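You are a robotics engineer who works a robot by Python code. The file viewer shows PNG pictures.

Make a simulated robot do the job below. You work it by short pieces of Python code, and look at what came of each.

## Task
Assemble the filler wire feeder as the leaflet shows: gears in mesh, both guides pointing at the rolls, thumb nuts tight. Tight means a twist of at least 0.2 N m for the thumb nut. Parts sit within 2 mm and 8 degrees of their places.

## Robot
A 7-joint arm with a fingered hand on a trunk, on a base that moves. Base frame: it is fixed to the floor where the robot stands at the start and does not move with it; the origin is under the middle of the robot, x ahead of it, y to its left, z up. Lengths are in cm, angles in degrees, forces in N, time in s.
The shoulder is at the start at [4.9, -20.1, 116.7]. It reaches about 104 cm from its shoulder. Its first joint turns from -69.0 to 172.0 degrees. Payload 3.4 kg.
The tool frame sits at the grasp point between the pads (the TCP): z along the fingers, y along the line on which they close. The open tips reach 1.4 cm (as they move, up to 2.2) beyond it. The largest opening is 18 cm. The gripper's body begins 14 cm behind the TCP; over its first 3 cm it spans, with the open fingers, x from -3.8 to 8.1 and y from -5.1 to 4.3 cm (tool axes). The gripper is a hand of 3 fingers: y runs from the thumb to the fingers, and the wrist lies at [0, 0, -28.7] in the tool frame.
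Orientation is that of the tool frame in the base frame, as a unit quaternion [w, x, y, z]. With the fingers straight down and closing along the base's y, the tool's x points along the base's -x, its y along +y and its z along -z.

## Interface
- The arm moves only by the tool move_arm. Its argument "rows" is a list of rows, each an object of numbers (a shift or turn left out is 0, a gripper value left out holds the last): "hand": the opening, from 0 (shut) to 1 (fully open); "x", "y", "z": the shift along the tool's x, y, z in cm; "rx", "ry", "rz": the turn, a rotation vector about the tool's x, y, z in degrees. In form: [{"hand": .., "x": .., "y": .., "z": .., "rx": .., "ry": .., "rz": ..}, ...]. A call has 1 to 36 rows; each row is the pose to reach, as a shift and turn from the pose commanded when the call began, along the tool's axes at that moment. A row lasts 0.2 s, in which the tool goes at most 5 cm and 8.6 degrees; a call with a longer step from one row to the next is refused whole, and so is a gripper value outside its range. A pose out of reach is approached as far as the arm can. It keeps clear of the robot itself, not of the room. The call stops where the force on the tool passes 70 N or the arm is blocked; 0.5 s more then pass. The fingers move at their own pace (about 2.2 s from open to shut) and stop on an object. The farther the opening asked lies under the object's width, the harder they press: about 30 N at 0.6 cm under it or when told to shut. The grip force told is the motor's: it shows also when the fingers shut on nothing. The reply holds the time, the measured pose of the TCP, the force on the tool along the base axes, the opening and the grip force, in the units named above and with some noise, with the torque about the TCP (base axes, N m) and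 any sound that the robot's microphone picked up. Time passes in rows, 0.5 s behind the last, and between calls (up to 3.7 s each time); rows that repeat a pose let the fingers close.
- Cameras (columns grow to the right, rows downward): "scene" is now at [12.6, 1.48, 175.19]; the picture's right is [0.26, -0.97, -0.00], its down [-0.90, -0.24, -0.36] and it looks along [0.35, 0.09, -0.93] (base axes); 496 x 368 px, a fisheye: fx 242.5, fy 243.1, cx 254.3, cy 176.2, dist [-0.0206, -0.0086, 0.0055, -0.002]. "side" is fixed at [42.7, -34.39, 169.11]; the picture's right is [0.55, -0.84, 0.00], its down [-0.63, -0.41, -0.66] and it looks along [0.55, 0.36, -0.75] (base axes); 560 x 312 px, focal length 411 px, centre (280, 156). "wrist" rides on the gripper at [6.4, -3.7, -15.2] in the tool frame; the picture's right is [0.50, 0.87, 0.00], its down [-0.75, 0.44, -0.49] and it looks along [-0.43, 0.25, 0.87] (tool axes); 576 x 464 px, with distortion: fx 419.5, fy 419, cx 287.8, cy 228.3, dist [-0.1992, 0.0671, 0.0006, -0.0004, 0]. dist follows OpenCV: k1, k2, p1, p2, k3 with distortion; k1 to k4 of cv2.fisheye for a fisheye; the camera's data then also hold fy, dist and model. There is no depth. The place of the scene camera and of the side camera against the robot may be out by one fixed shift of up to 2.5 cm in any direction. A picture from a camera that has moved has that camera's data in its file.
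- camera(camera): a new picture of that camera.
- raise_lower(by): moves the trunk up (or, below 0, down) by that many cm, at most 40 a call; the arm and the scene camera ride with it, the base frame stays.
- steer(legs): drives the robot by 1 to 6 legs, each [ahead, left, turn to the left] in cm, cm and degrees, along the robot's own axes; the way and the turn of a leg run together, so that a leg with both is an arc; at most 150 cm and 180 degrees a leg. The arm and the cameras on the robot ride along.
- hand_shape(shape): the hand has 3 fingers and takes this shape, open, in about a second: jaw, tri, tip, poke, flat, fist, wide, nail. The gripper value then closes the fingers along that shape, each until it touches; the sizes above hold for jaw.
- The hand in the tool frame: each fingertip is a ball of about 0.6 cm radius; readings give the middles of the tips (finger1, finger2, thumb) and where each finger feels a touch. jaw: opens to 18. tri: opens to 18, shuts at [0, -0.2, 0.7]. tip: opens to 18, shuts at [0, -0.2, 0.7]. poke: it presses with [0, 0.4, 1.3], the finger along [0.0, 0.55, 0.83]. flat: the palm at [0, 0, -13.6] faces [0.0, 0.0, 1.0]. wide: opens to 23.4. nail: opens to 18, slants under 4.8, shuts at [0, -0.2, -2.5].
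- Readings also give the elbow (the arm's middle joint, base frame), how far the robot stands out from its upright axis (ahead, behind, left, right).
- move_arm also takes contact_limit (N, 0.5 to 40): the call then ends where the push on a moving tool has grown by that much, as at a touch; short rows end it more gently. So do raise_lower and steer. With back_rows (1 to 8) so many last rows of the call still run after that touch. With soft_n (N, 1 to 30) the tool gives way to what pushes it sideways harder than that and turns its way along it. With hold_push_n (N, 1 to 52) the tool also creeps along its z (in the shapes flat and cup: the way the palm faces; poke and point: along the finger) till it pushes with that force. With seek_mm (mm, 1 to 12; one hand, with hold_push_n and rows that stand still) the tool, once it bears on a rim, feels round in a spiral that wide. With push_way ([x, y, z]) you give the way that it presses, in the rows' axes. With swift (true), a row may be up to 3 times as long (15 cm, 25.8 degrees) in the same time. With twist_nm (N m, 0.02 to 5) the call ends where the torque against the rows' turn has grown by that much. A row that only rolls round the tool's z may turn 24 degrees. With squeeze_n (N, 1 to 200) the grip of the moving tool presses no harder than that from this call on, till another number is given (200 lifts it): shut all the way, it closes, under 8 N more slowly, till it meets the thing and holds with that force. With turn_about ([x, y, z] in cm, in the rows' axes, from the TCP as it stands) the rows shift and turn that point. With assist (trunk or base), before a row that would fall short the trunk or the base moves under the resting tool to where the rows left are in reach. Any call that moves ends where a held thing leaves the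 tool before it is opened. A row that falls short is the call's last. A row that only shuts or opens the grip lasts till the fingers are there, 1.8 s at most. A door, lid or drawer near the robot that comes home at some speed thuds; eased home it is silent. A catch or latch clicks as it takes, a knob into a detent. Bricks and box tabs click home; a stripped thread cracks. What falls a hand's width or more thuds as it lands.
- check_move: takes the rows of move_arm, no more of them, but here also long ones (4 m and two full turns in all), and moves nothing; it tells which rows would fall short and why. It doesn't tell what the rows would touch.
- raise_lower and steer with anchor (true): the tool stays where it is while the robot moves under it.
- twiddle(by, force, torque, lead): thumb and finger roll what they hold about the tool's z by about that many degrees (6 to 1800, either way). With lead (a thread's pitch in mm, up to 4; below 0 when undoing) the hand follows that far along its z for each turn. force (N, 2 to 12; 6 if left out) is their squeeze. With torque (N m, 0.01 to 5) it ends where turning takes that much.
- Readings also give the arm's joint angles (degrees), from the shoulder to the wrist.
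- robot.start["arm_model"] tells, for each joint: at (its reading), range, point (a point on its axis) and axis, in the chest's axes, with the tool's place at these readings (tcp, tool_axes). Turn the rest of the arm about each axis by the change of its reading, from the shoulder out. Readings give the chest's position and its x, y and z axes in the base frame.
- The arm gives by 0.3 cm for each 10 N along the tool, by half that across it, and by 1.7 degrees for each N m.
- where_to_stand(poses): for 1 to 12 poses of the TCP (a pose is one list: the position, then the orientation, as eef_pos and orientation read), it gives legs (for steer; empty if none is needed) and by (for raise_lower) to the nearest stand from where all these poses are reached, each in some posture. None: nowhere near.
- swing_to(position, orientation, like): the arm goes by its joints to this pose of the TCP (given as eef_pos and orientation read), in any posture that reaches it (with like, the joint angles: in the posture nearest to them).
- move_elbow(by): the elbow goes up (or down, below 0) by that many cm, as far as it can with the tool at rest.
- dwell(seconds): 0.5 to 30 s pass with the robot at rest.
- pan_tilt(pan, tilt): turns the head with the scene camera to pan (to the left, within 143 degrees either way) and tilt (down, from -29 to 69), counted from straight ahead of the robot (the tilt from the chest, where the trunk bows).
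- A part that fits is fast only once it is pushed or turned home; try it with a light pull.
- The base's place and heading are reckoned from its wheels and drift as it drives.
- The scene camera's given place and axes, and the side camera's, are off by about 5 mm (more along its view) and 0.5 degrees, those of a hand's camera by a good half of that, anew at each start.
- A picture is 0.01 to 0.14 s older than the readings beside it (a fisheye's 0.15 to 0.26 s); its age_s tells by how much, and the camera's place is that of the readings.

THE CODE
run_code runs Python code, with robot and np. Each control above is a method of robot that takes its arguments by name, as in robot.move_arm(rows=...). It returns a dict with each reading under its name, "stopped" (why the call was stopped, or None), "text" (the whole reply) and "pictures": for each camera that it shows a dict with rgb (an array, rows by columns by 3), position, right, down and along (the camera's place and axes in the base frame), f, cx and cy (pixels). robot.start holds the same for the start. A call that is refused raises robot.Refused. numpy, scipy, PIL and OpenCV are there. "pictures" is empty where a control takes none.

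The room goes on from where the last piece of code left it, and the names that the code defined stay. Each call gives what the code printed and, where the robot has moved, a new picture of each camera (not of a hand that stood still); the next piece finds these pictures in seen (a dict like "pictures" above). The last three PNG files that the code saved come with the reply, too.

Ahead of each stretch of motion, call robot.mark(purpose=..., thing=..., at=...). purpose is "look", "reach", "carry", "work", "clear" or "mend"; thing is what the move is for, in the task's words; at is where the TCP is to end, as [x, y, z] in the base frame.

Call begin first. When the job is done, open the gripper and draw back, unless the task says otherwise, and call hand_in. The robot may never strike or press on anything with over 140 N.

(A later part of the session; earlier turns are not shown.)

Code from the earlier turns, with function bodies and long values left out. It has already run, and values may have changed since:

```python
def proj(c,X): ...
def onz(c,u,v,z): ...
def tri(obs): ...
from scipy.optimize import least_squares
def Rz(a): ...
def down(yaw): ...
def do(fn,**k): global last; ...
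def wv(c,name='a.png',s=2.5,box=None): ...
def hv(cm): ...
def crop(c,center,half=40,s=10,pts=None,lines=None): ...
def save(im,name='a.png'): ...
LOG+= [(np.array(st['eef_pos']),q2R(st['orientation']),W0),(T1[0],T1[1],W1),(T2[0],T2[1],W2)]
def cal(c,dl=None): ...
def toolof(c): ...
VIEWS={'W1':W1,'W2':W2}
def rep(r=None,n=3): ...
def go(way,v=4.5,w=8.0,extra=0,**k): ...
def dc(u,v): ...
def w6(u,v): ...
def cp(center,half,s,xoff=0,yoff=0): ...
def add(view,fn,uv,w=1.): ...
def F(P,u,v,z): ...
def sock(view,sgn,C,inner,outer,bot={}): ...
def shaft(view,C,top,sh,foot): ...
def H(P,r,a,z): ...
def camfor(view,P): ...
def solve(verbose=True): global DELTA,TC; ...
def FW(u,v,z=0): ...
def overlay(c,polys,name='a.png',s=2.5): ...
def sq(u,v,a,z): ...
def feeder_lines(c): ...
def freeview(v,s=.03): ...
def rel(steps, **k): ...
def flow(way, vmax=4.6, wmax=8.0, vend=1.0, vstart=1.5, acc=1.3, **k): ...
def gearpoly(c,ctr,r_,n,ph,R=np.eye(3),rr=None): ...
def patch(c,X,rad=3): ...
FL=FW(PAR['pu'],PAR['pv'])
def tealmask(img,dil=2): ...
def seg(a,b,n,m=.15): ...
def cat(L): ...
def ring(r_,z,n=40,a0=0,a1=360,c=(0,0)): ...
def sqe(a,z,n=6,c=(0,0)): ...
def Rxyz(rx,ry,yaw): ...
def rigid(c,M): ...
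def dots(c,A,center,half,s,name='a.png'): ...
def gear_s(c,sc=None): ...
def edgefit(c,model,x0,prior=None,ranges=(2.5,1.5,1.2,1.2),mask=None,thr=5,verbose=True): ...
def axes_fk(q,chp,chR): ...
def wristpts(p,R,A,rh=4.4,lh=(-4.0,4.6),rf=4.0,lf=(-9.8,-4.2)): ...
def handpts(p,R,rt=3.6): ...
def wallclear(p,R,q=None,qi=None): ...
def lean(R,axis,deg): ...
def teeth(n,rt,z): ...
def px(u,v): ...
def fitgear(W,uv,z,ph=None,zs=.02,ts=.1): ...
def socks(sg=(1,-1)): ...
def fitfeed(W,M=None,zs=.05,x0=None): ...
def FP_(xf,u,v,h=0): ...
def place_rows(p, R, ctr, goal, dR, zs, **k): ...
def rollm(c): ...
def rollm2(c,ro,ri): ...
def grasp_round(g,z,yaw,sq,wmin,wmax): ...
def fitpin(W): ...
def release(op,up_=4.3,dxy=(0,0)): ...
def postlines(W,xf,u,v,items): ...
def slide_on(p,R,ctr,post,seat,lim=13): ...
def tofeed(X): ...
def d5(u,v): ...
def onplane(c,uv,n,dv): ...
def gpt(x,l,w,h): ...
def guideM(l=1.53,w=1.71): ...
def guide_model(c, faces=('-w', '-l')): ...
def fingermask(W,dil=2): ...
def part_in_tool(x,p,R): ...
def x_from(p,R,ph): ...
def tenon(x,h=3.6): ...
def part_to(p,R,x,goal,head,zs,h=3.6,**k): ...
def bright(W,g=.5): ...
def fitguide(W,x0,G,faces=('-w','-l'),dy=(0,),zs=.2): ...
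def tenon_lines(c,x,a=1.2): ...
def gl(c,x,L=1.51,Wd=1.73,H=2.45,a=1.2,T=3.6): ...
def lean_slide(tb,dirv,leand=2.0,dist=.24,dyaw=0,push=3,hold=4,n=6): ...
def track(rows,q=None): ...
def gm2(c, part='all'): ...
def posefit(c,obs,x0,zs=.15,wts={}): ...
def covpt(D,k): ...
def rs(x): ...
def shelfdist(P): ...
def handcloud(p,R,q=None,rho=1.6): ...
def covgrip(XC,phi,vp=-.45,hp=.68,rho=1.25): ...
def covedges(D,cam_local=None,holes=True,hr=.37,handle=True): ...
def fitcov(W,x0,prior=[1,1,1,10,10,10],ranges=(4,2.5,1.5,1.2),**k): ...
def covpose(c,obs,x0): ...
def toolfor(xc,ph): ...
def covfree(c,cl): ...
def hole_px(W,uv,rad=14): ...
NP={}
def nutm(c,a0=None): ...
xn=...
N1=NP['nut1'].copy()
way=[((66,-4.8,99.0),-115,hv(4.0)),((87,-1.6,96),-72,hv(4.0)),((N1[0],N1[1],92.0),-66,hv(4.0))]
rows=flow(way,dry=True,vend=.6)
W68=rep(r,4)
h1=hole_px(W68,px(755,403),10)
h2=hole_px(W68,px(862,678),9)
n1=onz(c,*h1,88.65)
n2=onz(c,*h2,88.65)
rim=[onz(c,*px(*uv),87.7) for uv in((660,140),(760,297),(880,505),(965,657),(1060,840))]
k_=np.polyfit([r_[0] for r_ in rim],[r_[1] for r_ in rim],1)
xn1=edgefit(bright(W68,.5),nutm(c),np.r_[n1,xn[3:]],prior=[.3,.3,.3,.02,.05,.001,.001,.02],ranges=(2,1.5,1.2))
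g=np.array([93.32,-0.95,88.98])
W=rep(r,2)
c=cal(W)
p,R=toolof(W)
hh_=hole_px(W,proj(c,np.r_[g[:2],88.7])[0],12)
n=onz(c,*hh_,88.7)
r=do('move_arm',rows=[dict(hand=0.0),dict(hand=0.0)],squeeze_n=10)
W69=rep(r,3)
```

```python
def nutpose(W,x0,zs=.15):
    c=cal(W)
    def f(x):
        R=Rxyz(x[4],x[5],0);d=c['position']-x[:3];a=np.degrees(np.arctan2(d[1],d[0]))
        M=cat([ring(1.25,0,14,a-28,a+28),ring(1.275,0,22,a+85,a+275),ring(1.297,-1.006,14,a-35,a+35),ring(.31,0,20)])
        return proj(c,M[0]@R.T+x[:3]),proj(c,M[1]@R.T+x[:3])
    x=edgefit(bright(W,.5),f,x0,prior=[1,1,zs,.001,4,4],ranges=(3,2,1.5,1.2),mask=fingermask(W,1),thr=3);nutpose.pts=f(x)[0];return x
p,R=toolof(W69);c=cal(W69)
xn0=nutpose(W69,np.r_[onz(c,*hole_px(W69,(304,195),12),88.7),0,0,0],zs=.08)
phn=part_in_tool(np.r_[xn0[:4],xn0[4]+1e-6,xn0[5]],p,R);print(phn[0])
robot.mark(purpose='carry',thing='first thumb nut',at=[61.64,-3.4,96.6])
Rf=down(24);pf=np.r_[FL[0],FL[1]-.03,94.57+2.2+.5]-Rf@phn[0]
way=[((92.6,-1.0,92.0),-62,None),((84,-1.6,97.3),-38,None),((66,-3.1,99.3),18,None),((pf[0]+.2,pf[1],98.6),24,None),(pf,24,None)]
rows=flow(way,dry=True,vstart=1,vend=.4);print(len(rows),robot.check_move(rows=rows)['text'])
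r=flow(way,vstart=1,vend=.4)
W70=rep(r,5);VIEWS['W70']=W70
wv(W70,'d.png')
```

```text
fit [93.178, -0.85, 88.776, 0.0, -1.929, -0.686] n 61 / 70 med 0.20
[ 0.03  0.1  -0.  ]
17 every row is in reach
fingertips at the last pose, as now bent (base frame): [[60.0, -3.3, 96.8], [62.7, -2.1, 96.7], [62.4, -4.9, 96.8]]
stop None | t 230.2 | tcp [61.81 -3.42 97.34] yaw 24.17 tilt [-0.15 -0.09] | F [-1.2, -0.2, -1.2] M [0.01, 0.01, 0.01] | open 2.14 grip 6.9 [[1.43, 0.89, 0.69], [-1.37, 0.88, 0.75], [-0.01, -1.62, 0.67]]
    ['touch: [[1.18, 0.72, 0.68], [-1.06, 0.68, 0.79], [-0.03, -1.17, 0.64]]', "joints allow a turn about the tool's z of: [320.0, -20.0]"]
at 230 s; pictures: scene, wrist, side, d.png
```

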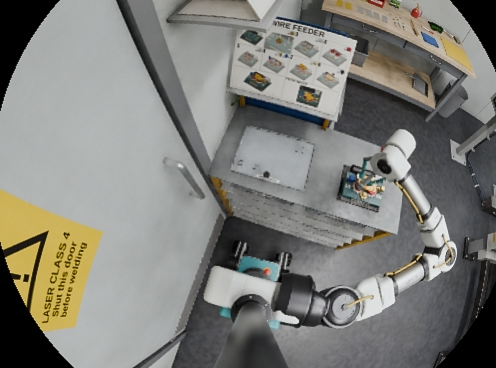

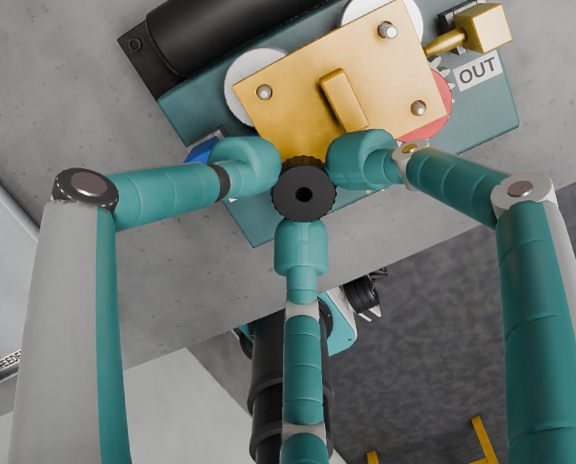

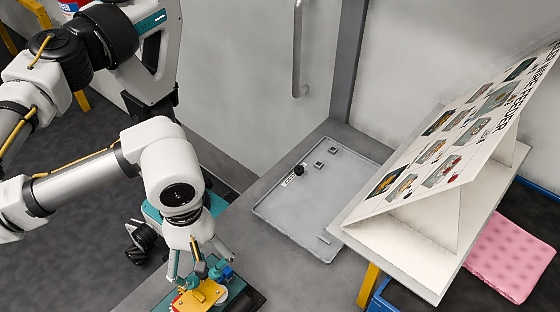

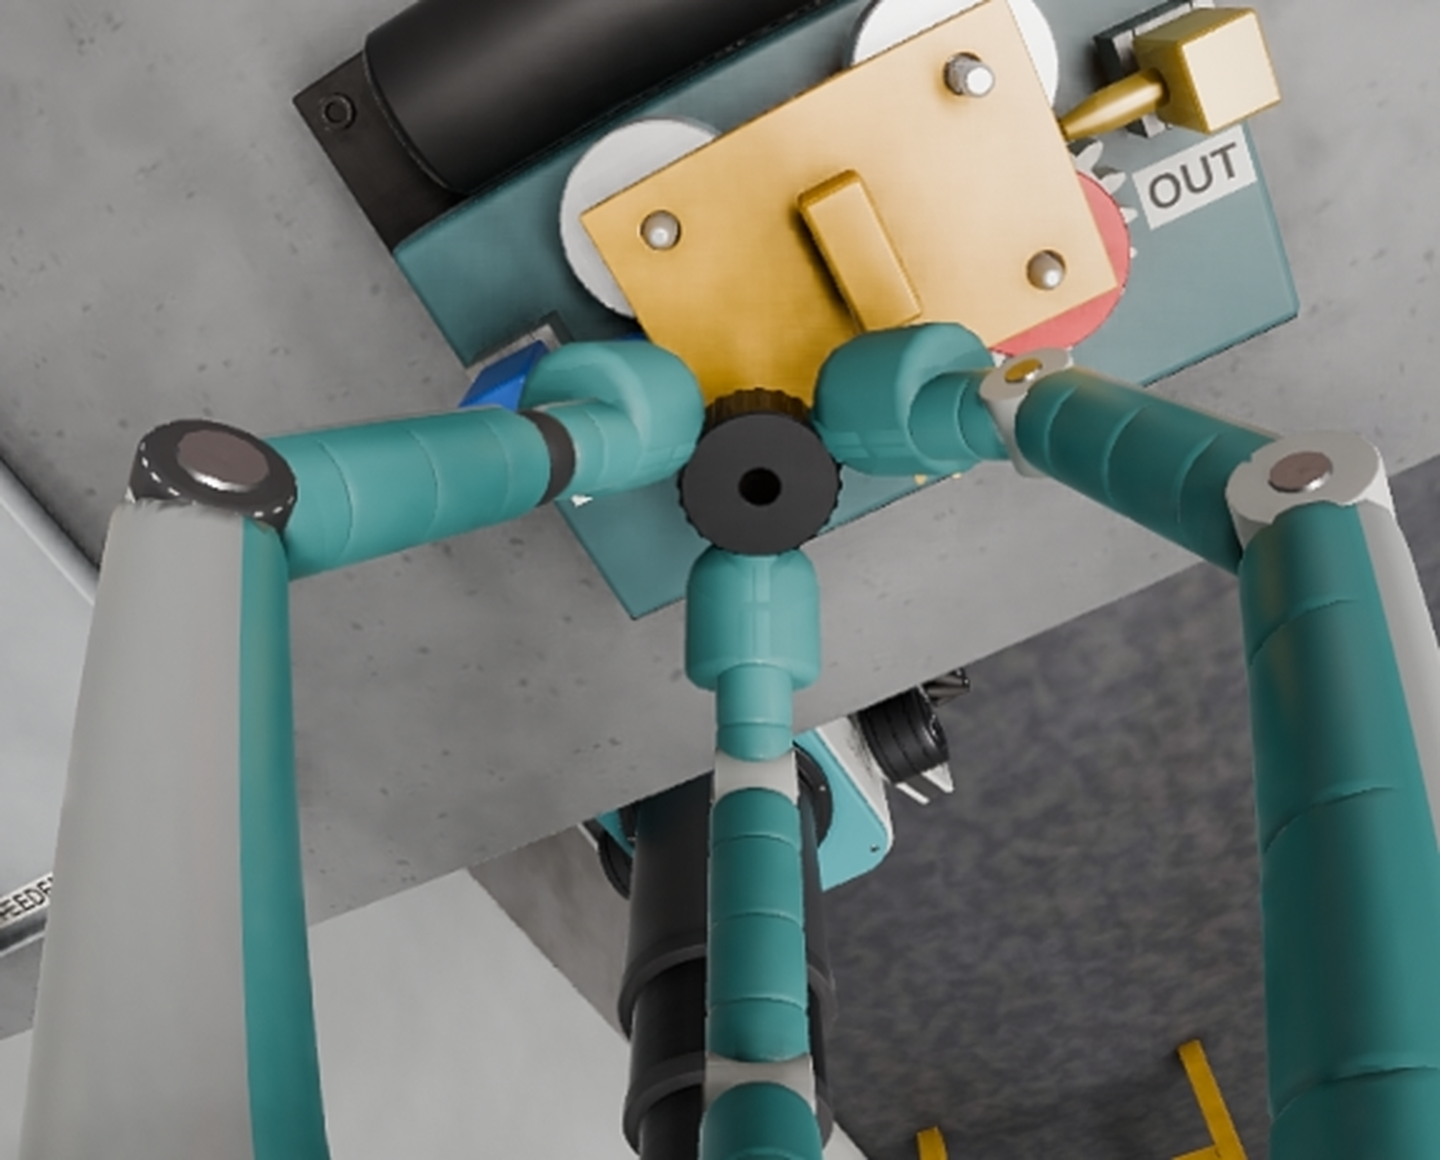

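```python
Wpre=LOG[-3][2];print(toolof(Wpre)[0]);xpre=nutpose(Wpre,np.r_[93.19,-.88,88.76,0,0,0],zs=.08);ip=crop(bright(cal(Wpre),.5),(303,190),40,11,pts=nutpose.pts)
W=W70;c=cal(W);p,R=toolof(W)
xn=nutpose(W,np.r_[p+R@phn[0],0,0,0],zs=.03);i2=crop(bright(c,.5),(303,190),40,11,pts=nutpose.pts)
xc=fitcov(W,np.r_[58.42,-4.94,93.3,-7.7,0,0],prior=[1,1,.5,3,.2,.2],ranges=(4,2.5,1.5,1.2),hr=.358)
stud=xc[:3]+Rz(xc[3])@[2.985,1.94,1.27];print('stud from cover',stud)
def postfit(c,obs,x0):
    def rs(y): return np.r_[np.concatenate([proj(c,y[:3]+Rz(y[3])@np.array(k))[0]-uv for k,uv in obs.items()]),(y[2]-x0[2])/.05*.3]
    s=least_squares(rs,x0);print('posts',s.x.round(3),s.fun.round(2));return s.x
ims=[crop(bright(c,.9),px(*uv),14,15) for uv in((975,76),(660,232),(1047,272))]
save(np.vstack([np.hstack([ip,i2]),np.hstack(ims+[np.zeros((420,1760-1260,3),np.uint8)])]),'b.png')
print([px(*uv) for uv in((975,76),(660,232),(1047,272))])
print('nut bottom',xn[:3]+Rxyz(xn[4],xn[5],0)@[0,0,-2.2])
```

```text
[93.1  -0.9  88.76]
fit [93.162, -0.875, 88.741, 0.0, -1.013, -1.78] n 70 / 70 med 0.20
fit [61.752, -3.366, 97.334, 0.0, -1.709, -0.602] n 55 / 70 med 0.27
fit [58.516, -4.763, 93.42, -7.904, -0.115, -0.026] n 140 / 218 med 0.22
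stud from cover [61.74 -3.25 94.69]
[(389.7, 30.1), (263.7, 92.5), (418.5, 108.5)]
nut bottom [61.77 -3.43 95.14]
at 230 s; pictures: b.png
```

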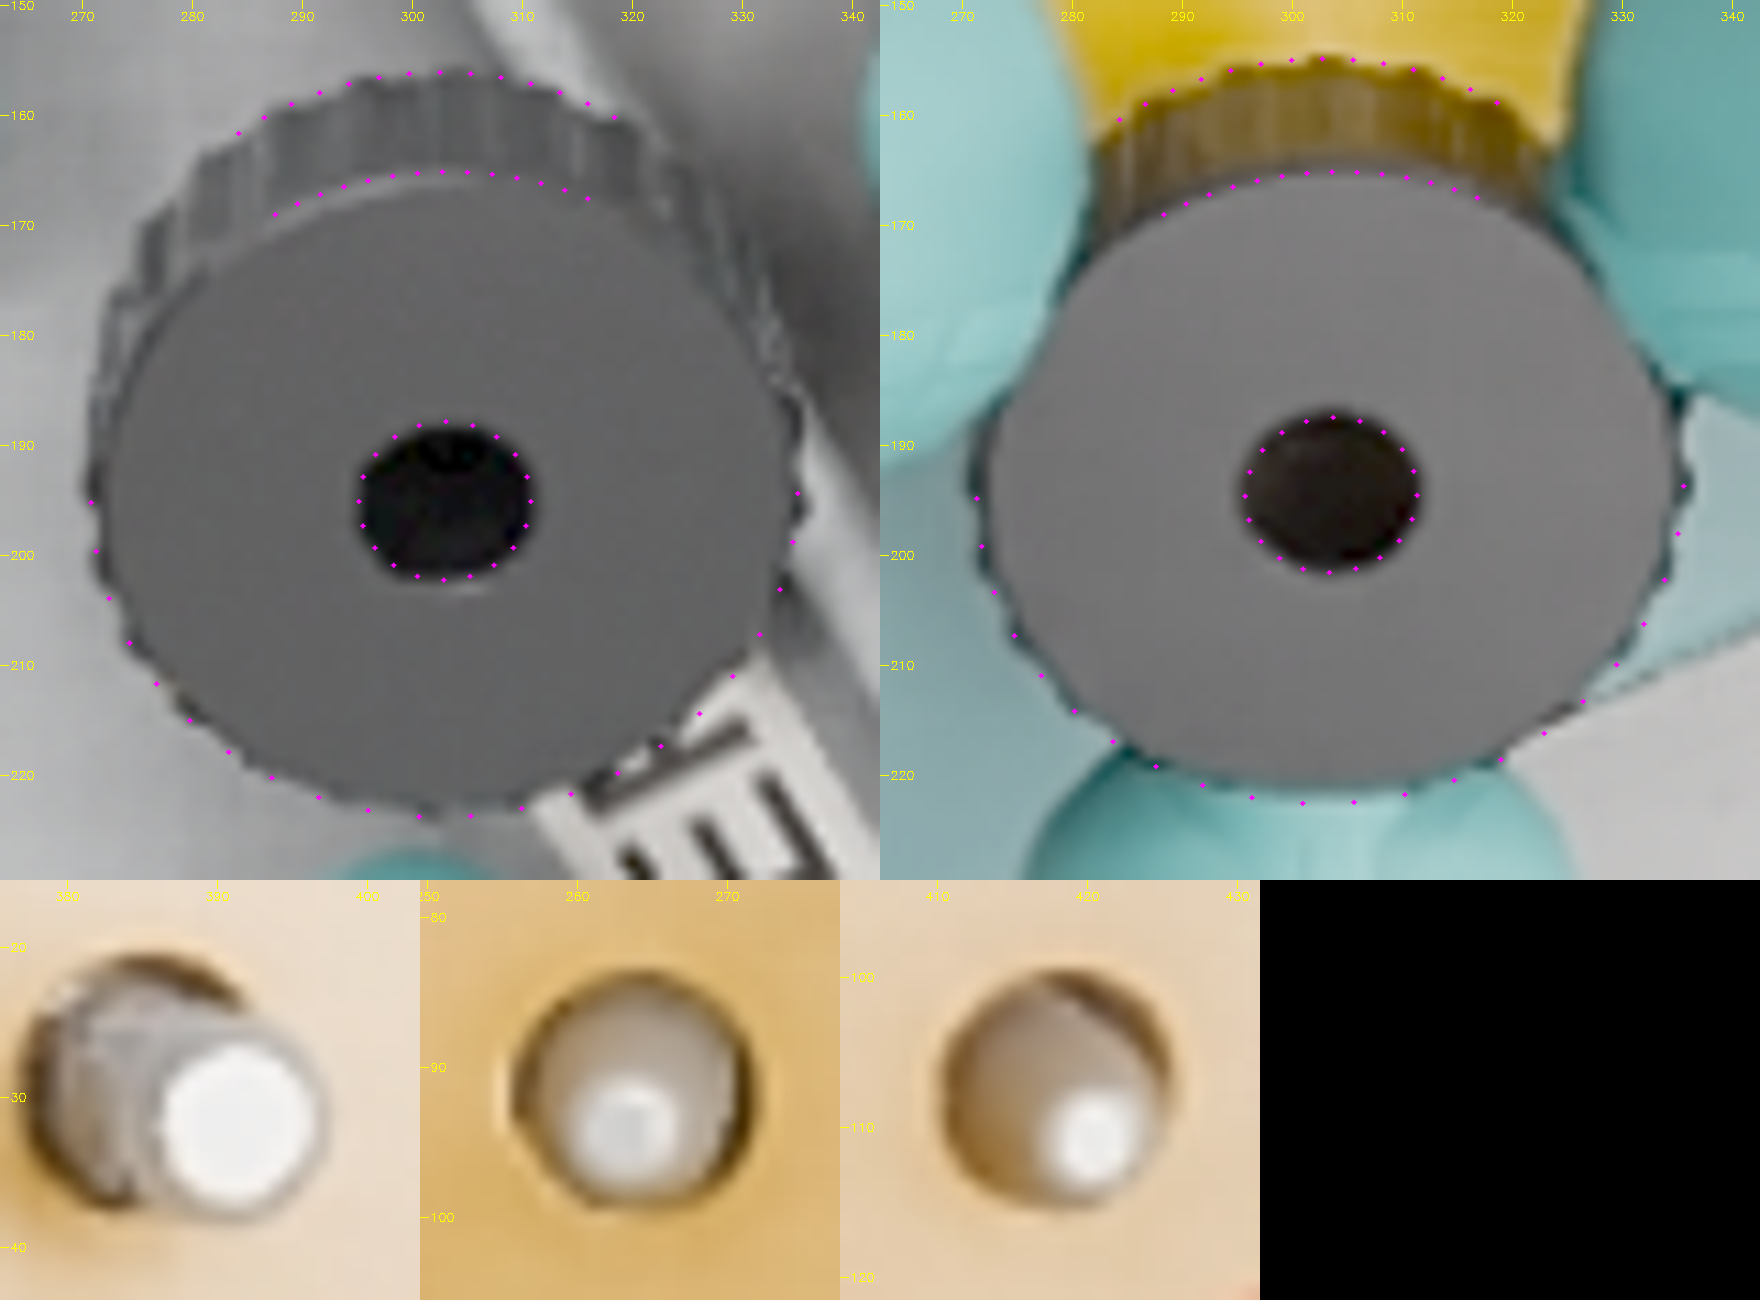

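```python
y=postfit(c,{(-2.982,-1.94,1.27):(391.3,31.7),(2.982,-1.94,.55):(263.3,93.7),(-2.982,1.94,.55):(420.3,110.7)},xc[:4])
st2=y[:3]+Rz(y[3])@[2.982,1.94,1.27];print(st2,stud)
goal=(st2+stud)/2;nb=xn[:3]+[-.01,-.03,-2.2];dd=goal-nb;print('shift',dd)
assert np.linalg.norm(dd[:2])<.3
r=rel([(dd[0],dd[1],-.2,0,None,.15),(dd[0],dd[1],-1.6,0,None,.15)],contact_limit=3)
W71=rep(r,4);VIEWS['W71']=W71;c=cal(W71);p,R=toolof(W71)
xn=nutpose(W71,np.r_[p+R@phn[0],0,0,0],zs=.03)
xc=fitcov(W71,xc,prior=[1,1,.5,3,.2,.2],ranges=(4,2.5,1.5,1.2),hr=.358)
stud=xc[:3]+Rz(xc[3])@[2.985,1.94,1.27];print('stud',stud,'nut bottom - stud top',xn[:3]+[0,0,-2.2]-stud)
```

```text
posts [58.53 -4.71 93.34 -7.98] [ 0.14 -0.22 -0.25  0.12  0.11  0.17 -0.48]
[61.75 -3.2  94.61] [61.74 -3.25 94.69]
shift [ 0.    0.17 -0.48]
stop stopped in row 12: the force on the tool changed by as much as was asked; the commanded pose now lies on the row's line, as far along as the tool got | t 233.4 | tcp [61.85 -3.37 96.21] yaw 24.10 tilt [-0.13 -0.14] | F [-0.3, -1.6, 0.8] M [-0.03, 0.01, 0.0] | open 2.14 grip 8.9 [[1.5, 0.78, 0.62], [-1.38, 0.77, 0.67], [-0.01, -1.62, 0.67]]
    ['touch: [[1.21, 0.65, 0.67], [-1.16, 0.6, 0.72], [0.02, -1.2, 0.72]]', "joints allow a turn about the tool's z of: [320.0, -20.0]", "stopped in row 12: the force on the tool changed by as much as was asked; the commanded pose now lies on the row's line, as far along as the tool got"]
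fit [61.798, -3.324, 96.21, 0.0, -1.615, -0.664] n 55 / 70 med 0.20
fit [58.582, -4.824, 93.482, -7.756, -0.143, -0.093] n 148 / 218 med 0.24
stud [61.8  -3.3  94.75] nut bottom - stud top [-0.   -0.02 -0.74]
at 233 s; pictures: scene, wrist, side
```

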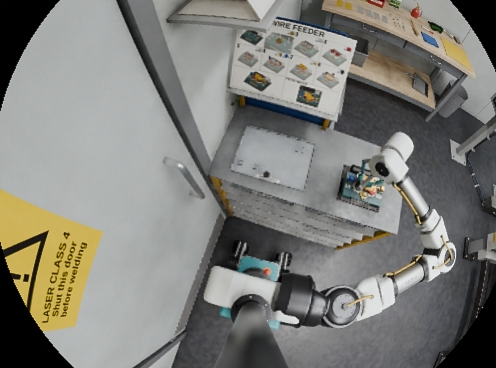

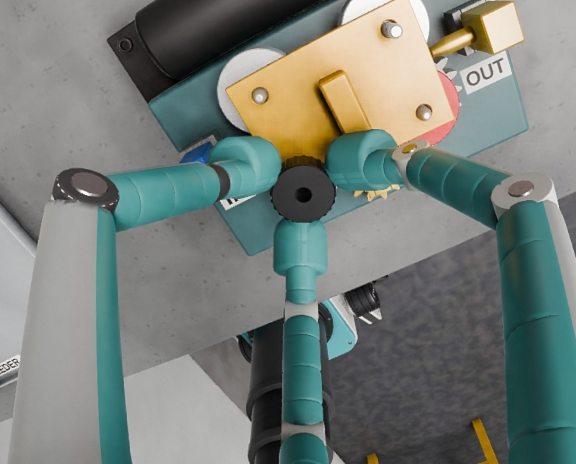

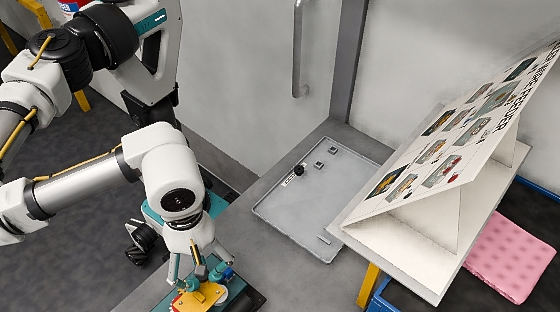

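```python
robot.mark(purpose='work',thing='first thumb nut',at=[61.8,-3.35,95.65])
ax=R.T@(xn[:3]-p);print(ax)
rows=[dict(rz=float(a)) for a in (0,8,22,42,62,82,102,122,142,156,164)]
r=do('move_arm',rows=rows,hold_push_n=3,turn_about=[float(ax[0]),float(ax[1]),0.0],twist_nm=0.3)
W72=rep(r,4);VIEWS['W72']=W72;c=cal(W72);p,R=toolof(W72)
def nutgap(W,xc,i=1):
    c=cal(W);p,R=toolof(W)
    xn=nutpose(W,np.r_[p+R@phn[0],0,0,0],zs=.3)
    xc=fitcov(W,xc,prior=[1,1,.5,3,.2,.2],ranges=(5,3,2,1.5,1.2),hr=.358)
    st=xc[:3]+Rz(xc[3])@[2.985*i,1.94*i,0];print('nut bottom - cover',xn[:3]+[0,0,-2.2]-st,'tcp - stud',p-st);return xn,xc
xn,xc=nutgap(W72,xc)
wv(W72,'d.png')
```

```text
[ 0.02  0.06 -0.  ]
stop None | t 236.2 | tcp [61.56 -3.29 95.97] yaw -139.91 tilt [-0.43 -0.33] | F [-2.9, 0.1, 0.6] M [-0.02, 0.01, 0.0] | open 2.18 grip 10.4 [[1.4, 0.86, 0.51], [-1.5, 0.79, 0.74], [-0.01, -1.62, 0.67]]
    ['touch: [[1.13, 0.61, 0.64], [-1.14, 0.54, 0.78], [0.01, -1.24, 0.77]]', "joints allow a turn about the tool's z of: [160.0, -180.0]"]
fit [61.516, -3.367, 95.95, 0.0, 1.701, 1.268] n 60 / 70 med 0.20
fit [58.36, -4.871, 93.454, -8.062, 0.064, 0.068] n 103 / 218 med 0.21
nut bottom - cover [-0.07  0.    0.3 ] tcp - stud [-0.03  0.08  2.52]
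at 236 s; pictures: scene, wrist, side, d.png
```

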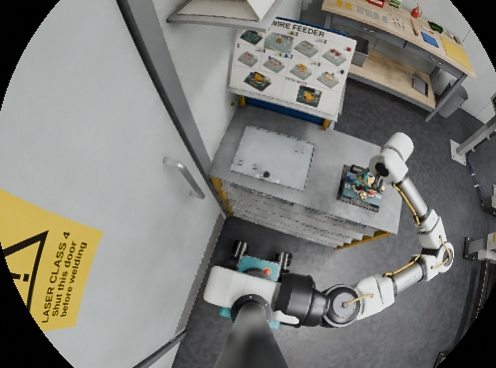

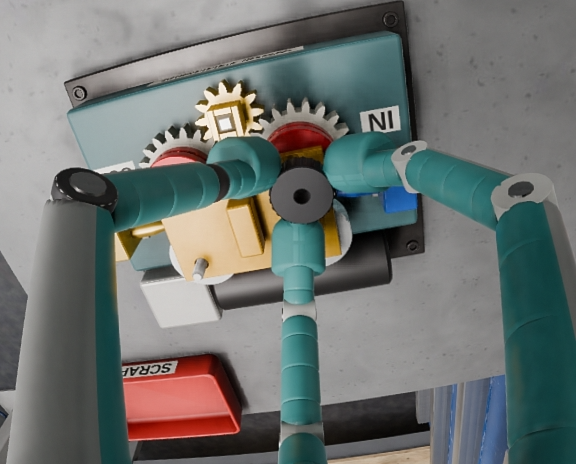

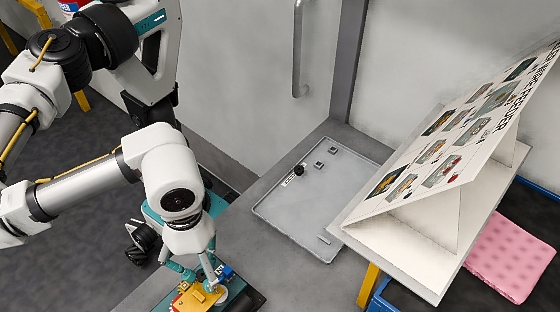

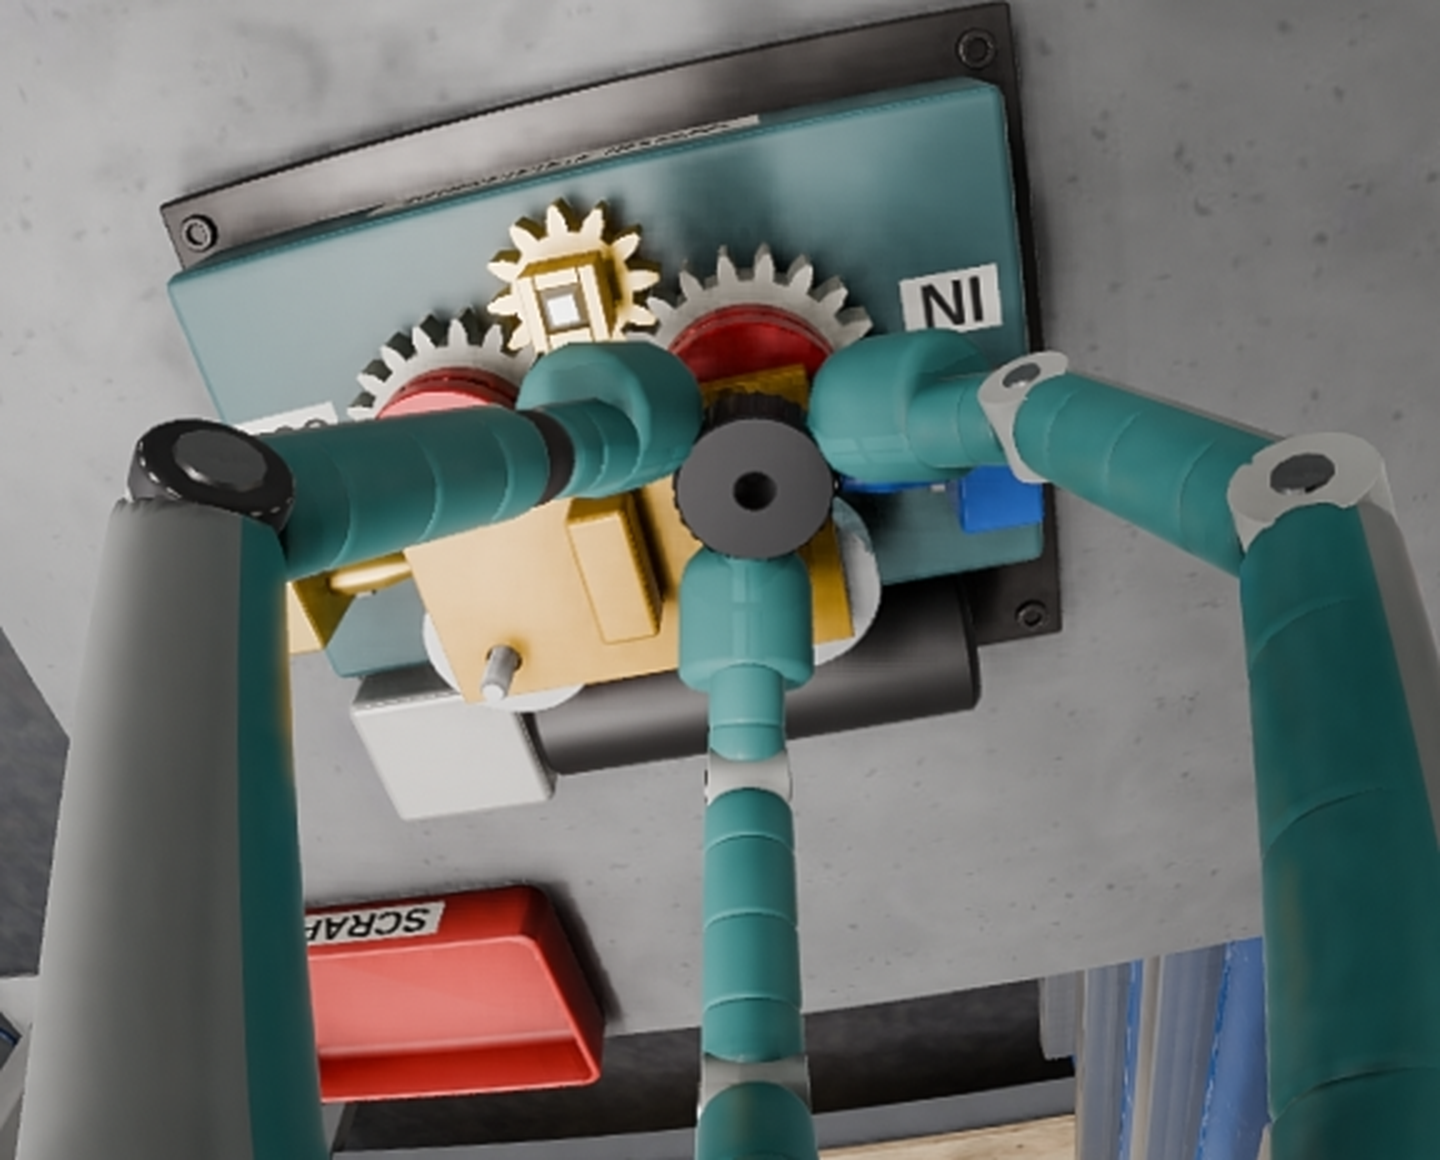

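```python
r=do('twiddle',by=1800,force=8,torque=0.3,lead=1.0)
print(r['text'])
W73=rep(r,4);VIEWS['W73']=W73
xn,xc=nutgap(W73,xc)
wv(W73,'d.png')
```

```text
time_s: 298.1
eef_pos: [61.7, -3.26, 95.74]
orientation: [0.002, -0.641, 0.767, 0.003]
contact_force: [-0.1, 0.2, -0.1]
mean force: [0.36, -0.24, -0.38]
moment: [-0.01, 0.01, 0.04]
opening: 3.09
finger_force: 0.0
shape: tip
fingertips: [[1.89, 1.07, 0.85], [-1.97, 1.12, 0.66], [0.04, -2.17, 0.8]]
joint angles: [60.1, 58.9, -40.7, 123.1, 85.9, -115.7, 152.6]
elbow: [42.53, 24.5, 110.05]
trunk travel left (down, up): [-30.7, 23.6]
robot x, y, heading: [96.24, 44.12, -93.6]
stands out: [58.9, 28.4, 27.0, 61.0]
chest position: [95.43, 41.99, 119.95]
chest axes: [[-0.0665, -0.9954, -0.0695], [0.9977, -0.0671, 0.005], [-0.0097, -0.069, 0.9976]]
head pan, tilt: [14.9, 68.8]
stops so far: 1
fingers rolled: 1040.0
strokes: 7
stop None | t 298.1 | tcp [61.64 -3.18 95.82] yaw 79.49 tilt [-0.2   0.52] | F [-0.1, 0.2, -0.1] M [-0.01, 0.01, 0.04] | open 3.09 grip 0.0 [[1.89, 1.07, 0.85], [-1.97, 1.12, 0.66], [0.04, -2.17, 0.8]]
    ['mean force: [0.36, -0.24, -0.38]', 'fingers rolled: 1040.0', 'strokes: 7']
fit [61.685, -3.165, 95.968, 0.0, -1.256, -1.709] n 67 / 70 med 0.29
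fit [58.367, -4.634, 93.46, -7.965, 0.168, -0.011] n 162 / 238 med 0.25
nut bottom - cover [ 0.09 -0.04  0.31] tcp - stud [ 0.05 -0.05  2.36]
at 298 s; pictures: scene, wrist, side, d.png
```

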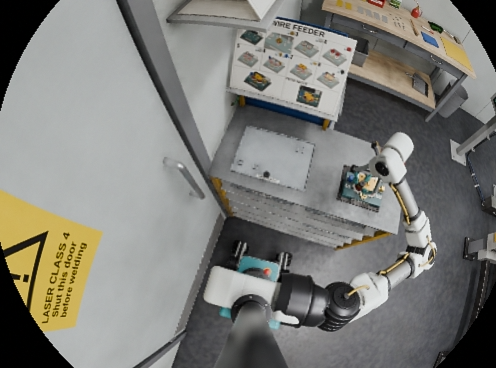

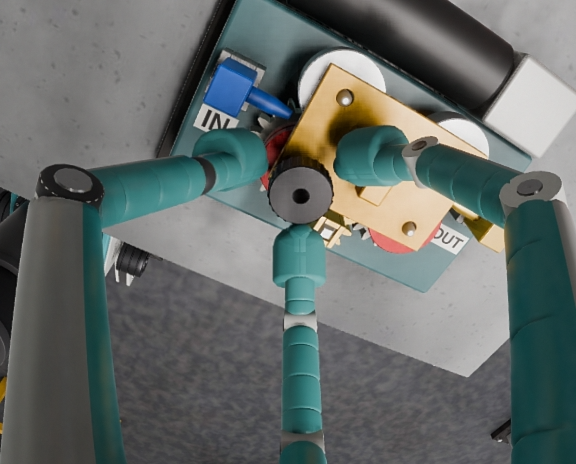

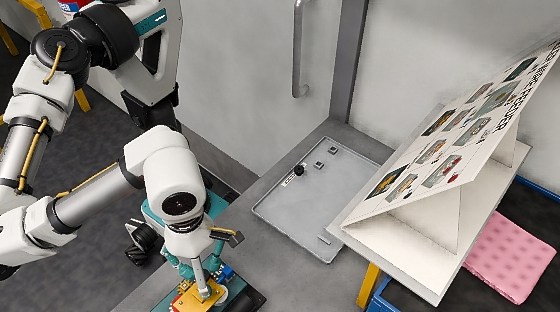

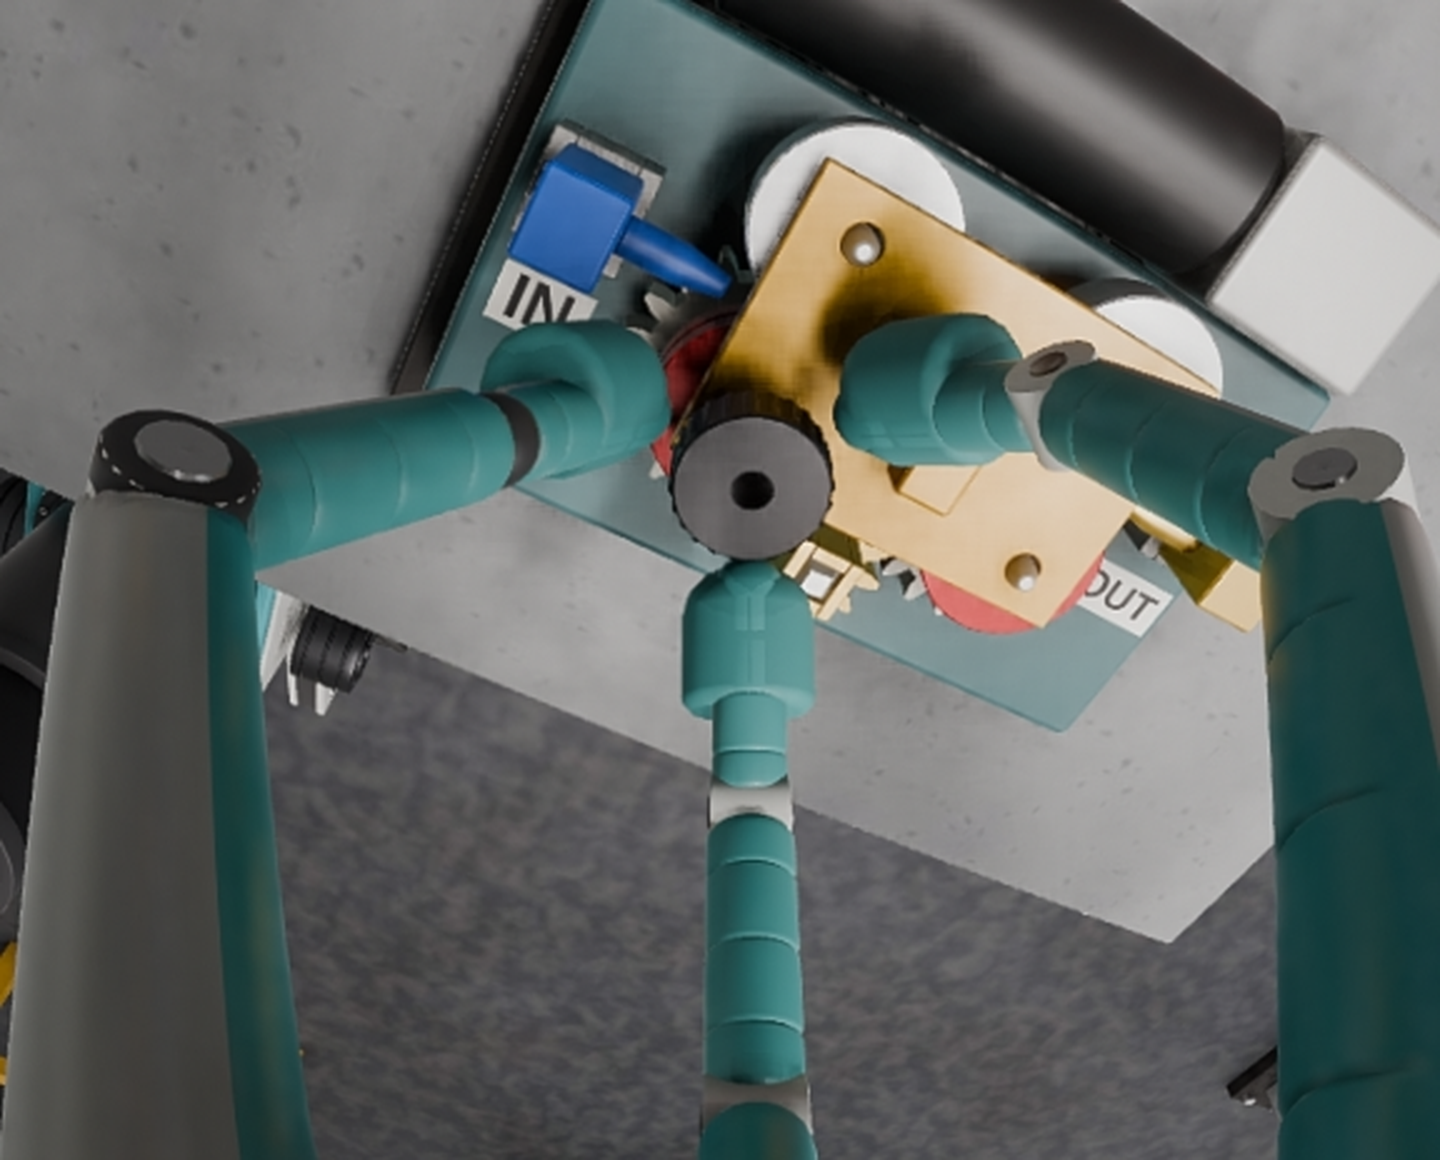

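```python
def ramp(total,step=23.5,first=(8,),lastr=(10,)):
    s=np.sign(total);t=abs(total);mid=t-sum(first)-sum(lastr);n=int(np.ceil(mid/step))
    return (s*np.cumsum(list(first)+[mid/n]*n+list(lastr))).tolist()
def gapaxis(W,xc,i=1,show=False):
    c=cal(W);p,R=toolof(W)
    xc=fitcov(W,xc,prior=[1,1,.5,3,.2,.2],ranges=(5,3,2,1.5,1.2),hr=.358,holes=False)
    st=xc[:3]+Rz(xc[3])@[2.985*i,1.94*i,0]
    h_=hole_px(W,hole_px(W,proj(c,st+[0,0,2.35])[0],12),11)
    s=least_squares(lambda z:proj(c,st+[0,0,z[0]])[0]-h_,[2.4])
    print('gap %.2f'%(s.x[0]-2.2),'res',s.fun.round(1),'tcp - stud',(p-st).round(2));return s.x[0]-2.2,xc
for Wv in(W71,W72,W73): gapaxis(Wv,xc)
rows=[dict(z=-.3)]+[dict(z=-.3,rz=a) for a in ramp(-310,first=(14,))]
print(robot.check_move(rows=rows)['text'])
```

```text
fit [58.461, -4.85, 94.107, -7.781, 0.044, -0.034] n 77 / 162 med 0.20
gap 0.03 res [ 2.1 -0.2] tcp - stud [ 0.17 -0.04  2.1 ]
fit [58.335, -4.571, 93.886, -7.467, 0.204, -0.101] n 66 / 162 med 0.28
gap 0.55 res [-1.7  0.1] tcp - stud [ 0.01 -0.26  2.08]
fit [58.362, -4.64, 93.452, -8.023, 0.282, -0.058] n 132 / 182 med 0.32
gap 0.17 res [ 1.7 -0.1] tcp - stud [ 0.05 -0.04  2.37]
every row is in reach
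fingertips at the last pose, as now bent (base frame): [[59.4, -3.2, 95.2], [62.8, -1.3, 95.3], [62.7, -5.1, 95.2]]
at 298 s; pictures: scene, wrist, side
```

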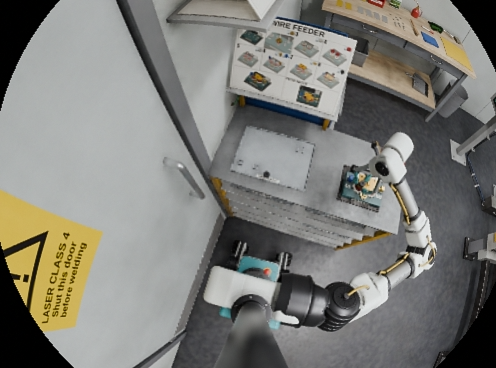

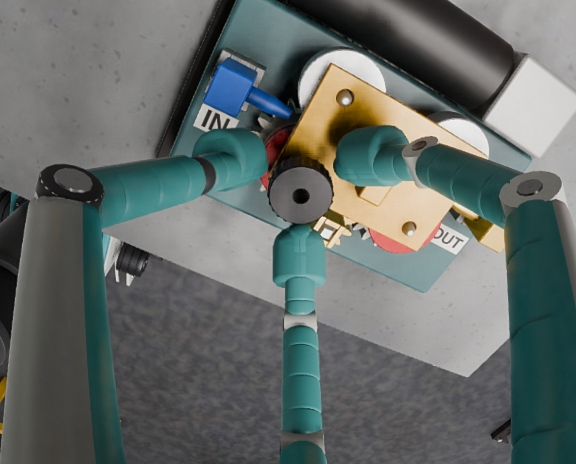

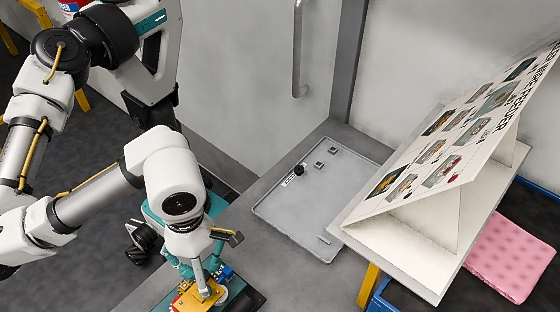

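```python
rows+= [dict(z=-.3,rz=-310.0,hand=0.0)]
r=do('move_arm',rows=rows,squeeze_n=9);W=rep(r,3)
g_,xc=gapaxis(W,np.r_[58.5,-4.77,93.42,-7.9,0,0])
assert 1.9<r['opening']<2.6
r=do('move_arm',rows=[dict(rz=a) for a in ramp(315)],twist_nm=0.1);W=rep(r,3)
g_,xc=gapaxis(W,np.r_[58.37,-4.65,93.45,-7.9,0,0]);print(r['joint angles'],r['elbow'])
save(crop(bright(cal(W),.6),(302,170),110,6,pts=fitcov.pts),'b.png')
```

```text
stop None | t 302.6 | tcp [61.65 -3.34 95.98] yaw 29.38 tilt [-0.32  0.33] | F [0.9, -0.5, 0.5] M [-0.04, -0.02, -0.01] | open 1.96 grip 6.5 [[1.39, 0.88, 0.7], [-1.54, 0.81, 0.72], [0.06, -1.57, 0.7]]
    ['touch: [[1.13, 0.59, 0.73], [-1.12, 0.69, 0.74], [0.01, -1.21, 0.69]]', "joints allow a turn about the tool's z of: [330.0, -10.0]"]
fit [58.477, -4.819, 93.43, -7.841, -0.027, -0.085] n 108 / 162 med 0.25
gap 0.21 res [-0.8  0.1] tcp - stud [-0.05 -0.03  2.55]
stop stopped in row 15: the torque grew by the amount asked; the commanded pose is now the measured one | t 306.3 | tcp [61.64 -3.42 95.88] yaw 86.17 tilt [-0.02  0.41] | F [0.1, -1.7, -0.1] M [-0.05, -0.03, 0.1] | open 2.1 grip 9.0 [[1.31, 0.77, 0.7], [-1.54, 0.81, 0.72], [0.06, -1.57, 0.7]]
    ['touch: [[1.0, 0.59, 0.73], [-1.1, 0.7, 0.67], [-0.03, -1.19, 0.7]]', "joints allow a turn about the tool's z of: [20.0, -310.0]", 'stopped in row 15: the torque grew by the amount asked; the commanded pose is now the measured one']
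fit [58.349, -4.84, 93.328, -8.004, 0.107, -0.001] n 131 / 182 med 0.25
gap 0.16 res [ 1.7 -0.1] tcp - stud [ 0.06 -0.09  2.55]
[72.1, 64.1, -56.3, 123.0, 89.8, -107.3, 146.2] [41.09, 25.27, 114.76]
at 306 s; pictures: scene, wrist, side, b.png
```

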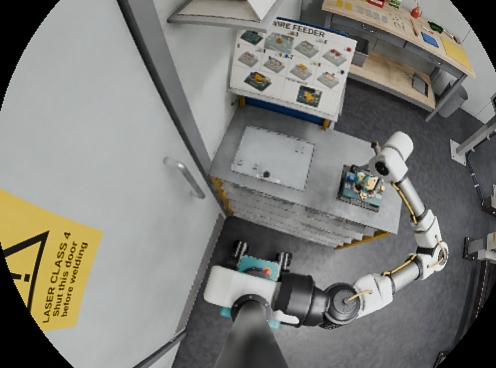

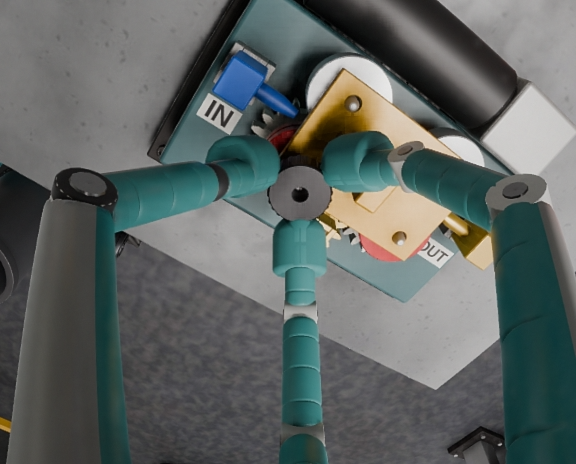

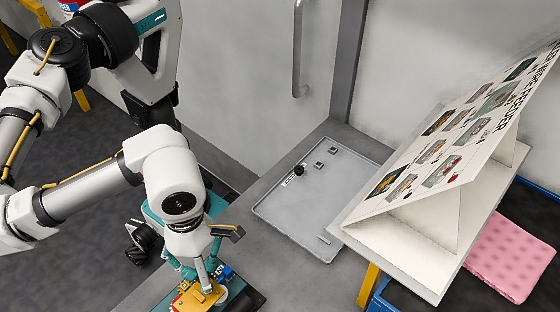

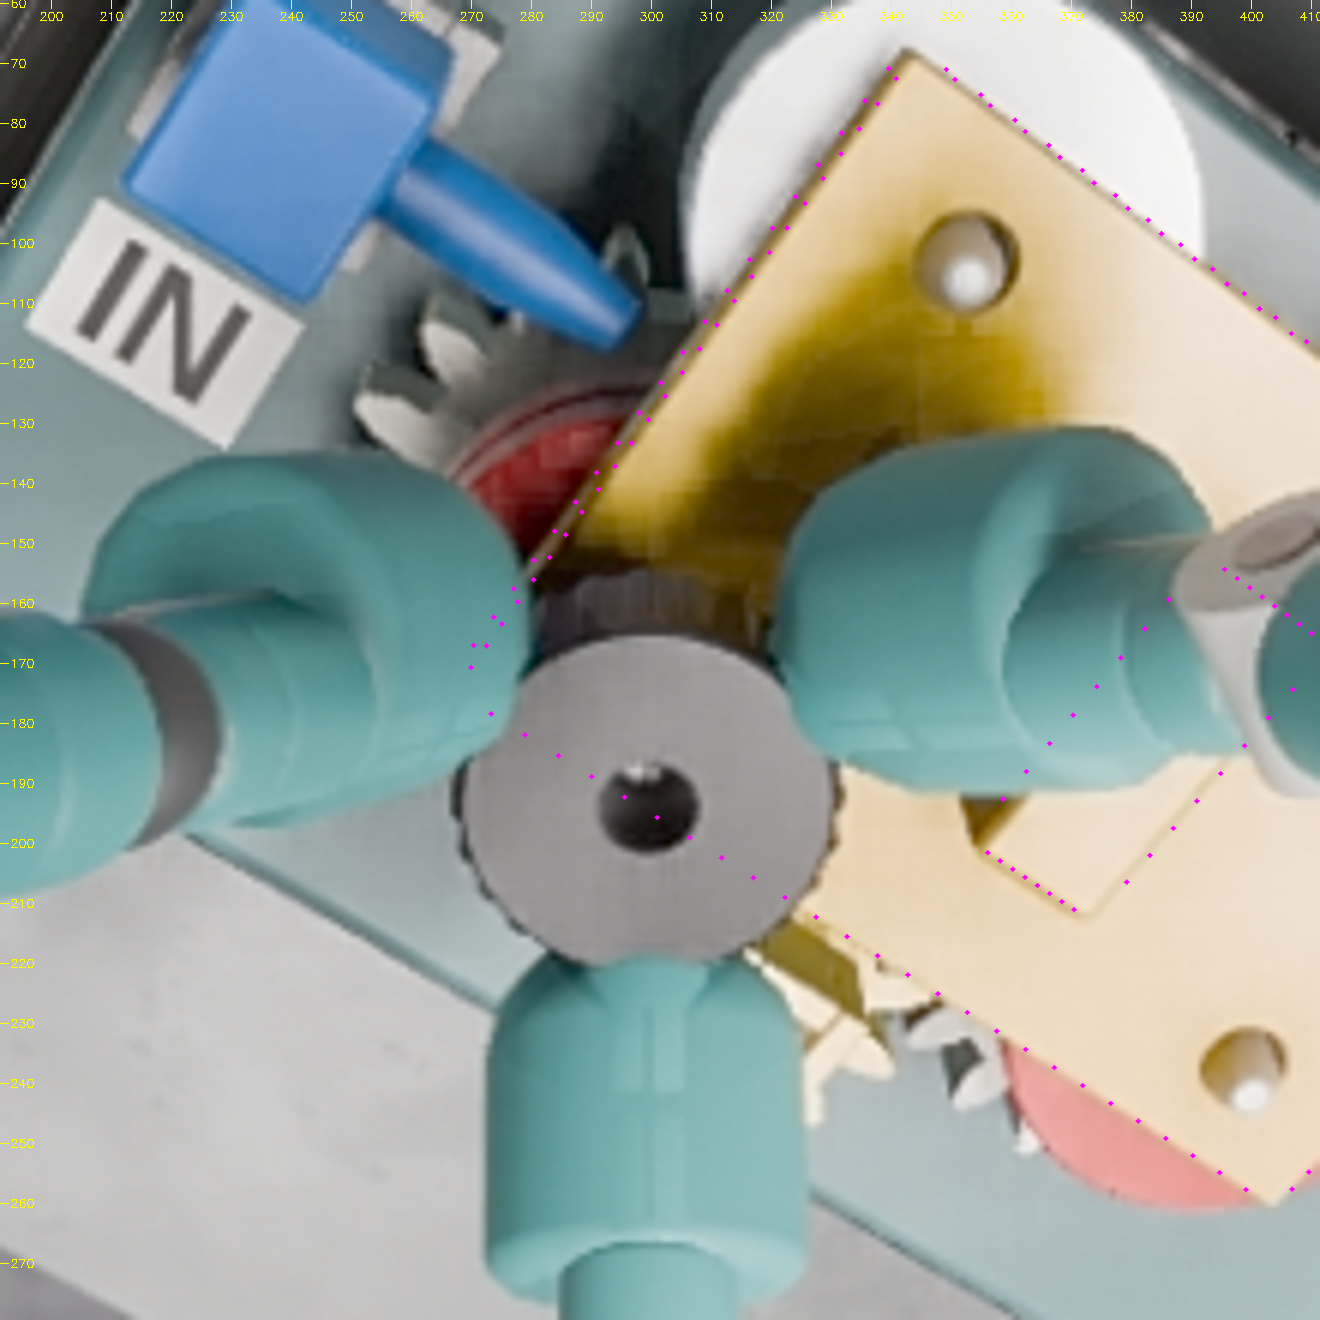

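```python
def mz(n=6):
    v=[]
    for i in range(n):
        r_=robot.camera(camera='wrist')
        if 'moment' in r_: v.append(r_['moment'][2])
    return v
print(mz())
rows=[dict(hand=0.0),dict(hand=0.0)]+[dict(rz=float(a)) for a in np.arange(2,17,2)]
r=do('move_arm',rows=rows,squeeze_n=24,twist_nm=0.22);W=rep(r,3);print(mz())
save(crop(bright(cal(W),.6),(300,190),45,10),'b.png')
```

```text
[]
stop None | t 309.6 | tcp [61.6  -3.33 95.79] yaw 71.04 tilt [-0.2   0.61] | F [0.7, -1.3, 0.1] M [-0.02, -0.02, 0.27] | open 2.1 grip 24.3 [[1.31, 0.77, 0.7], [-1.47, 0.78, 0.61], [-0.02, -1.48, 0.68]]
    ['touch: [[1.16, 0.65, 0.71], [-1.04, 0.75, 0.63], [0.08, -1.22, 0.77]]', "joints allow a turn about the tool's z of: [10.0, -330.0]"]
[]
at 310 s; pictures: scene, wrist, side, b.png
```

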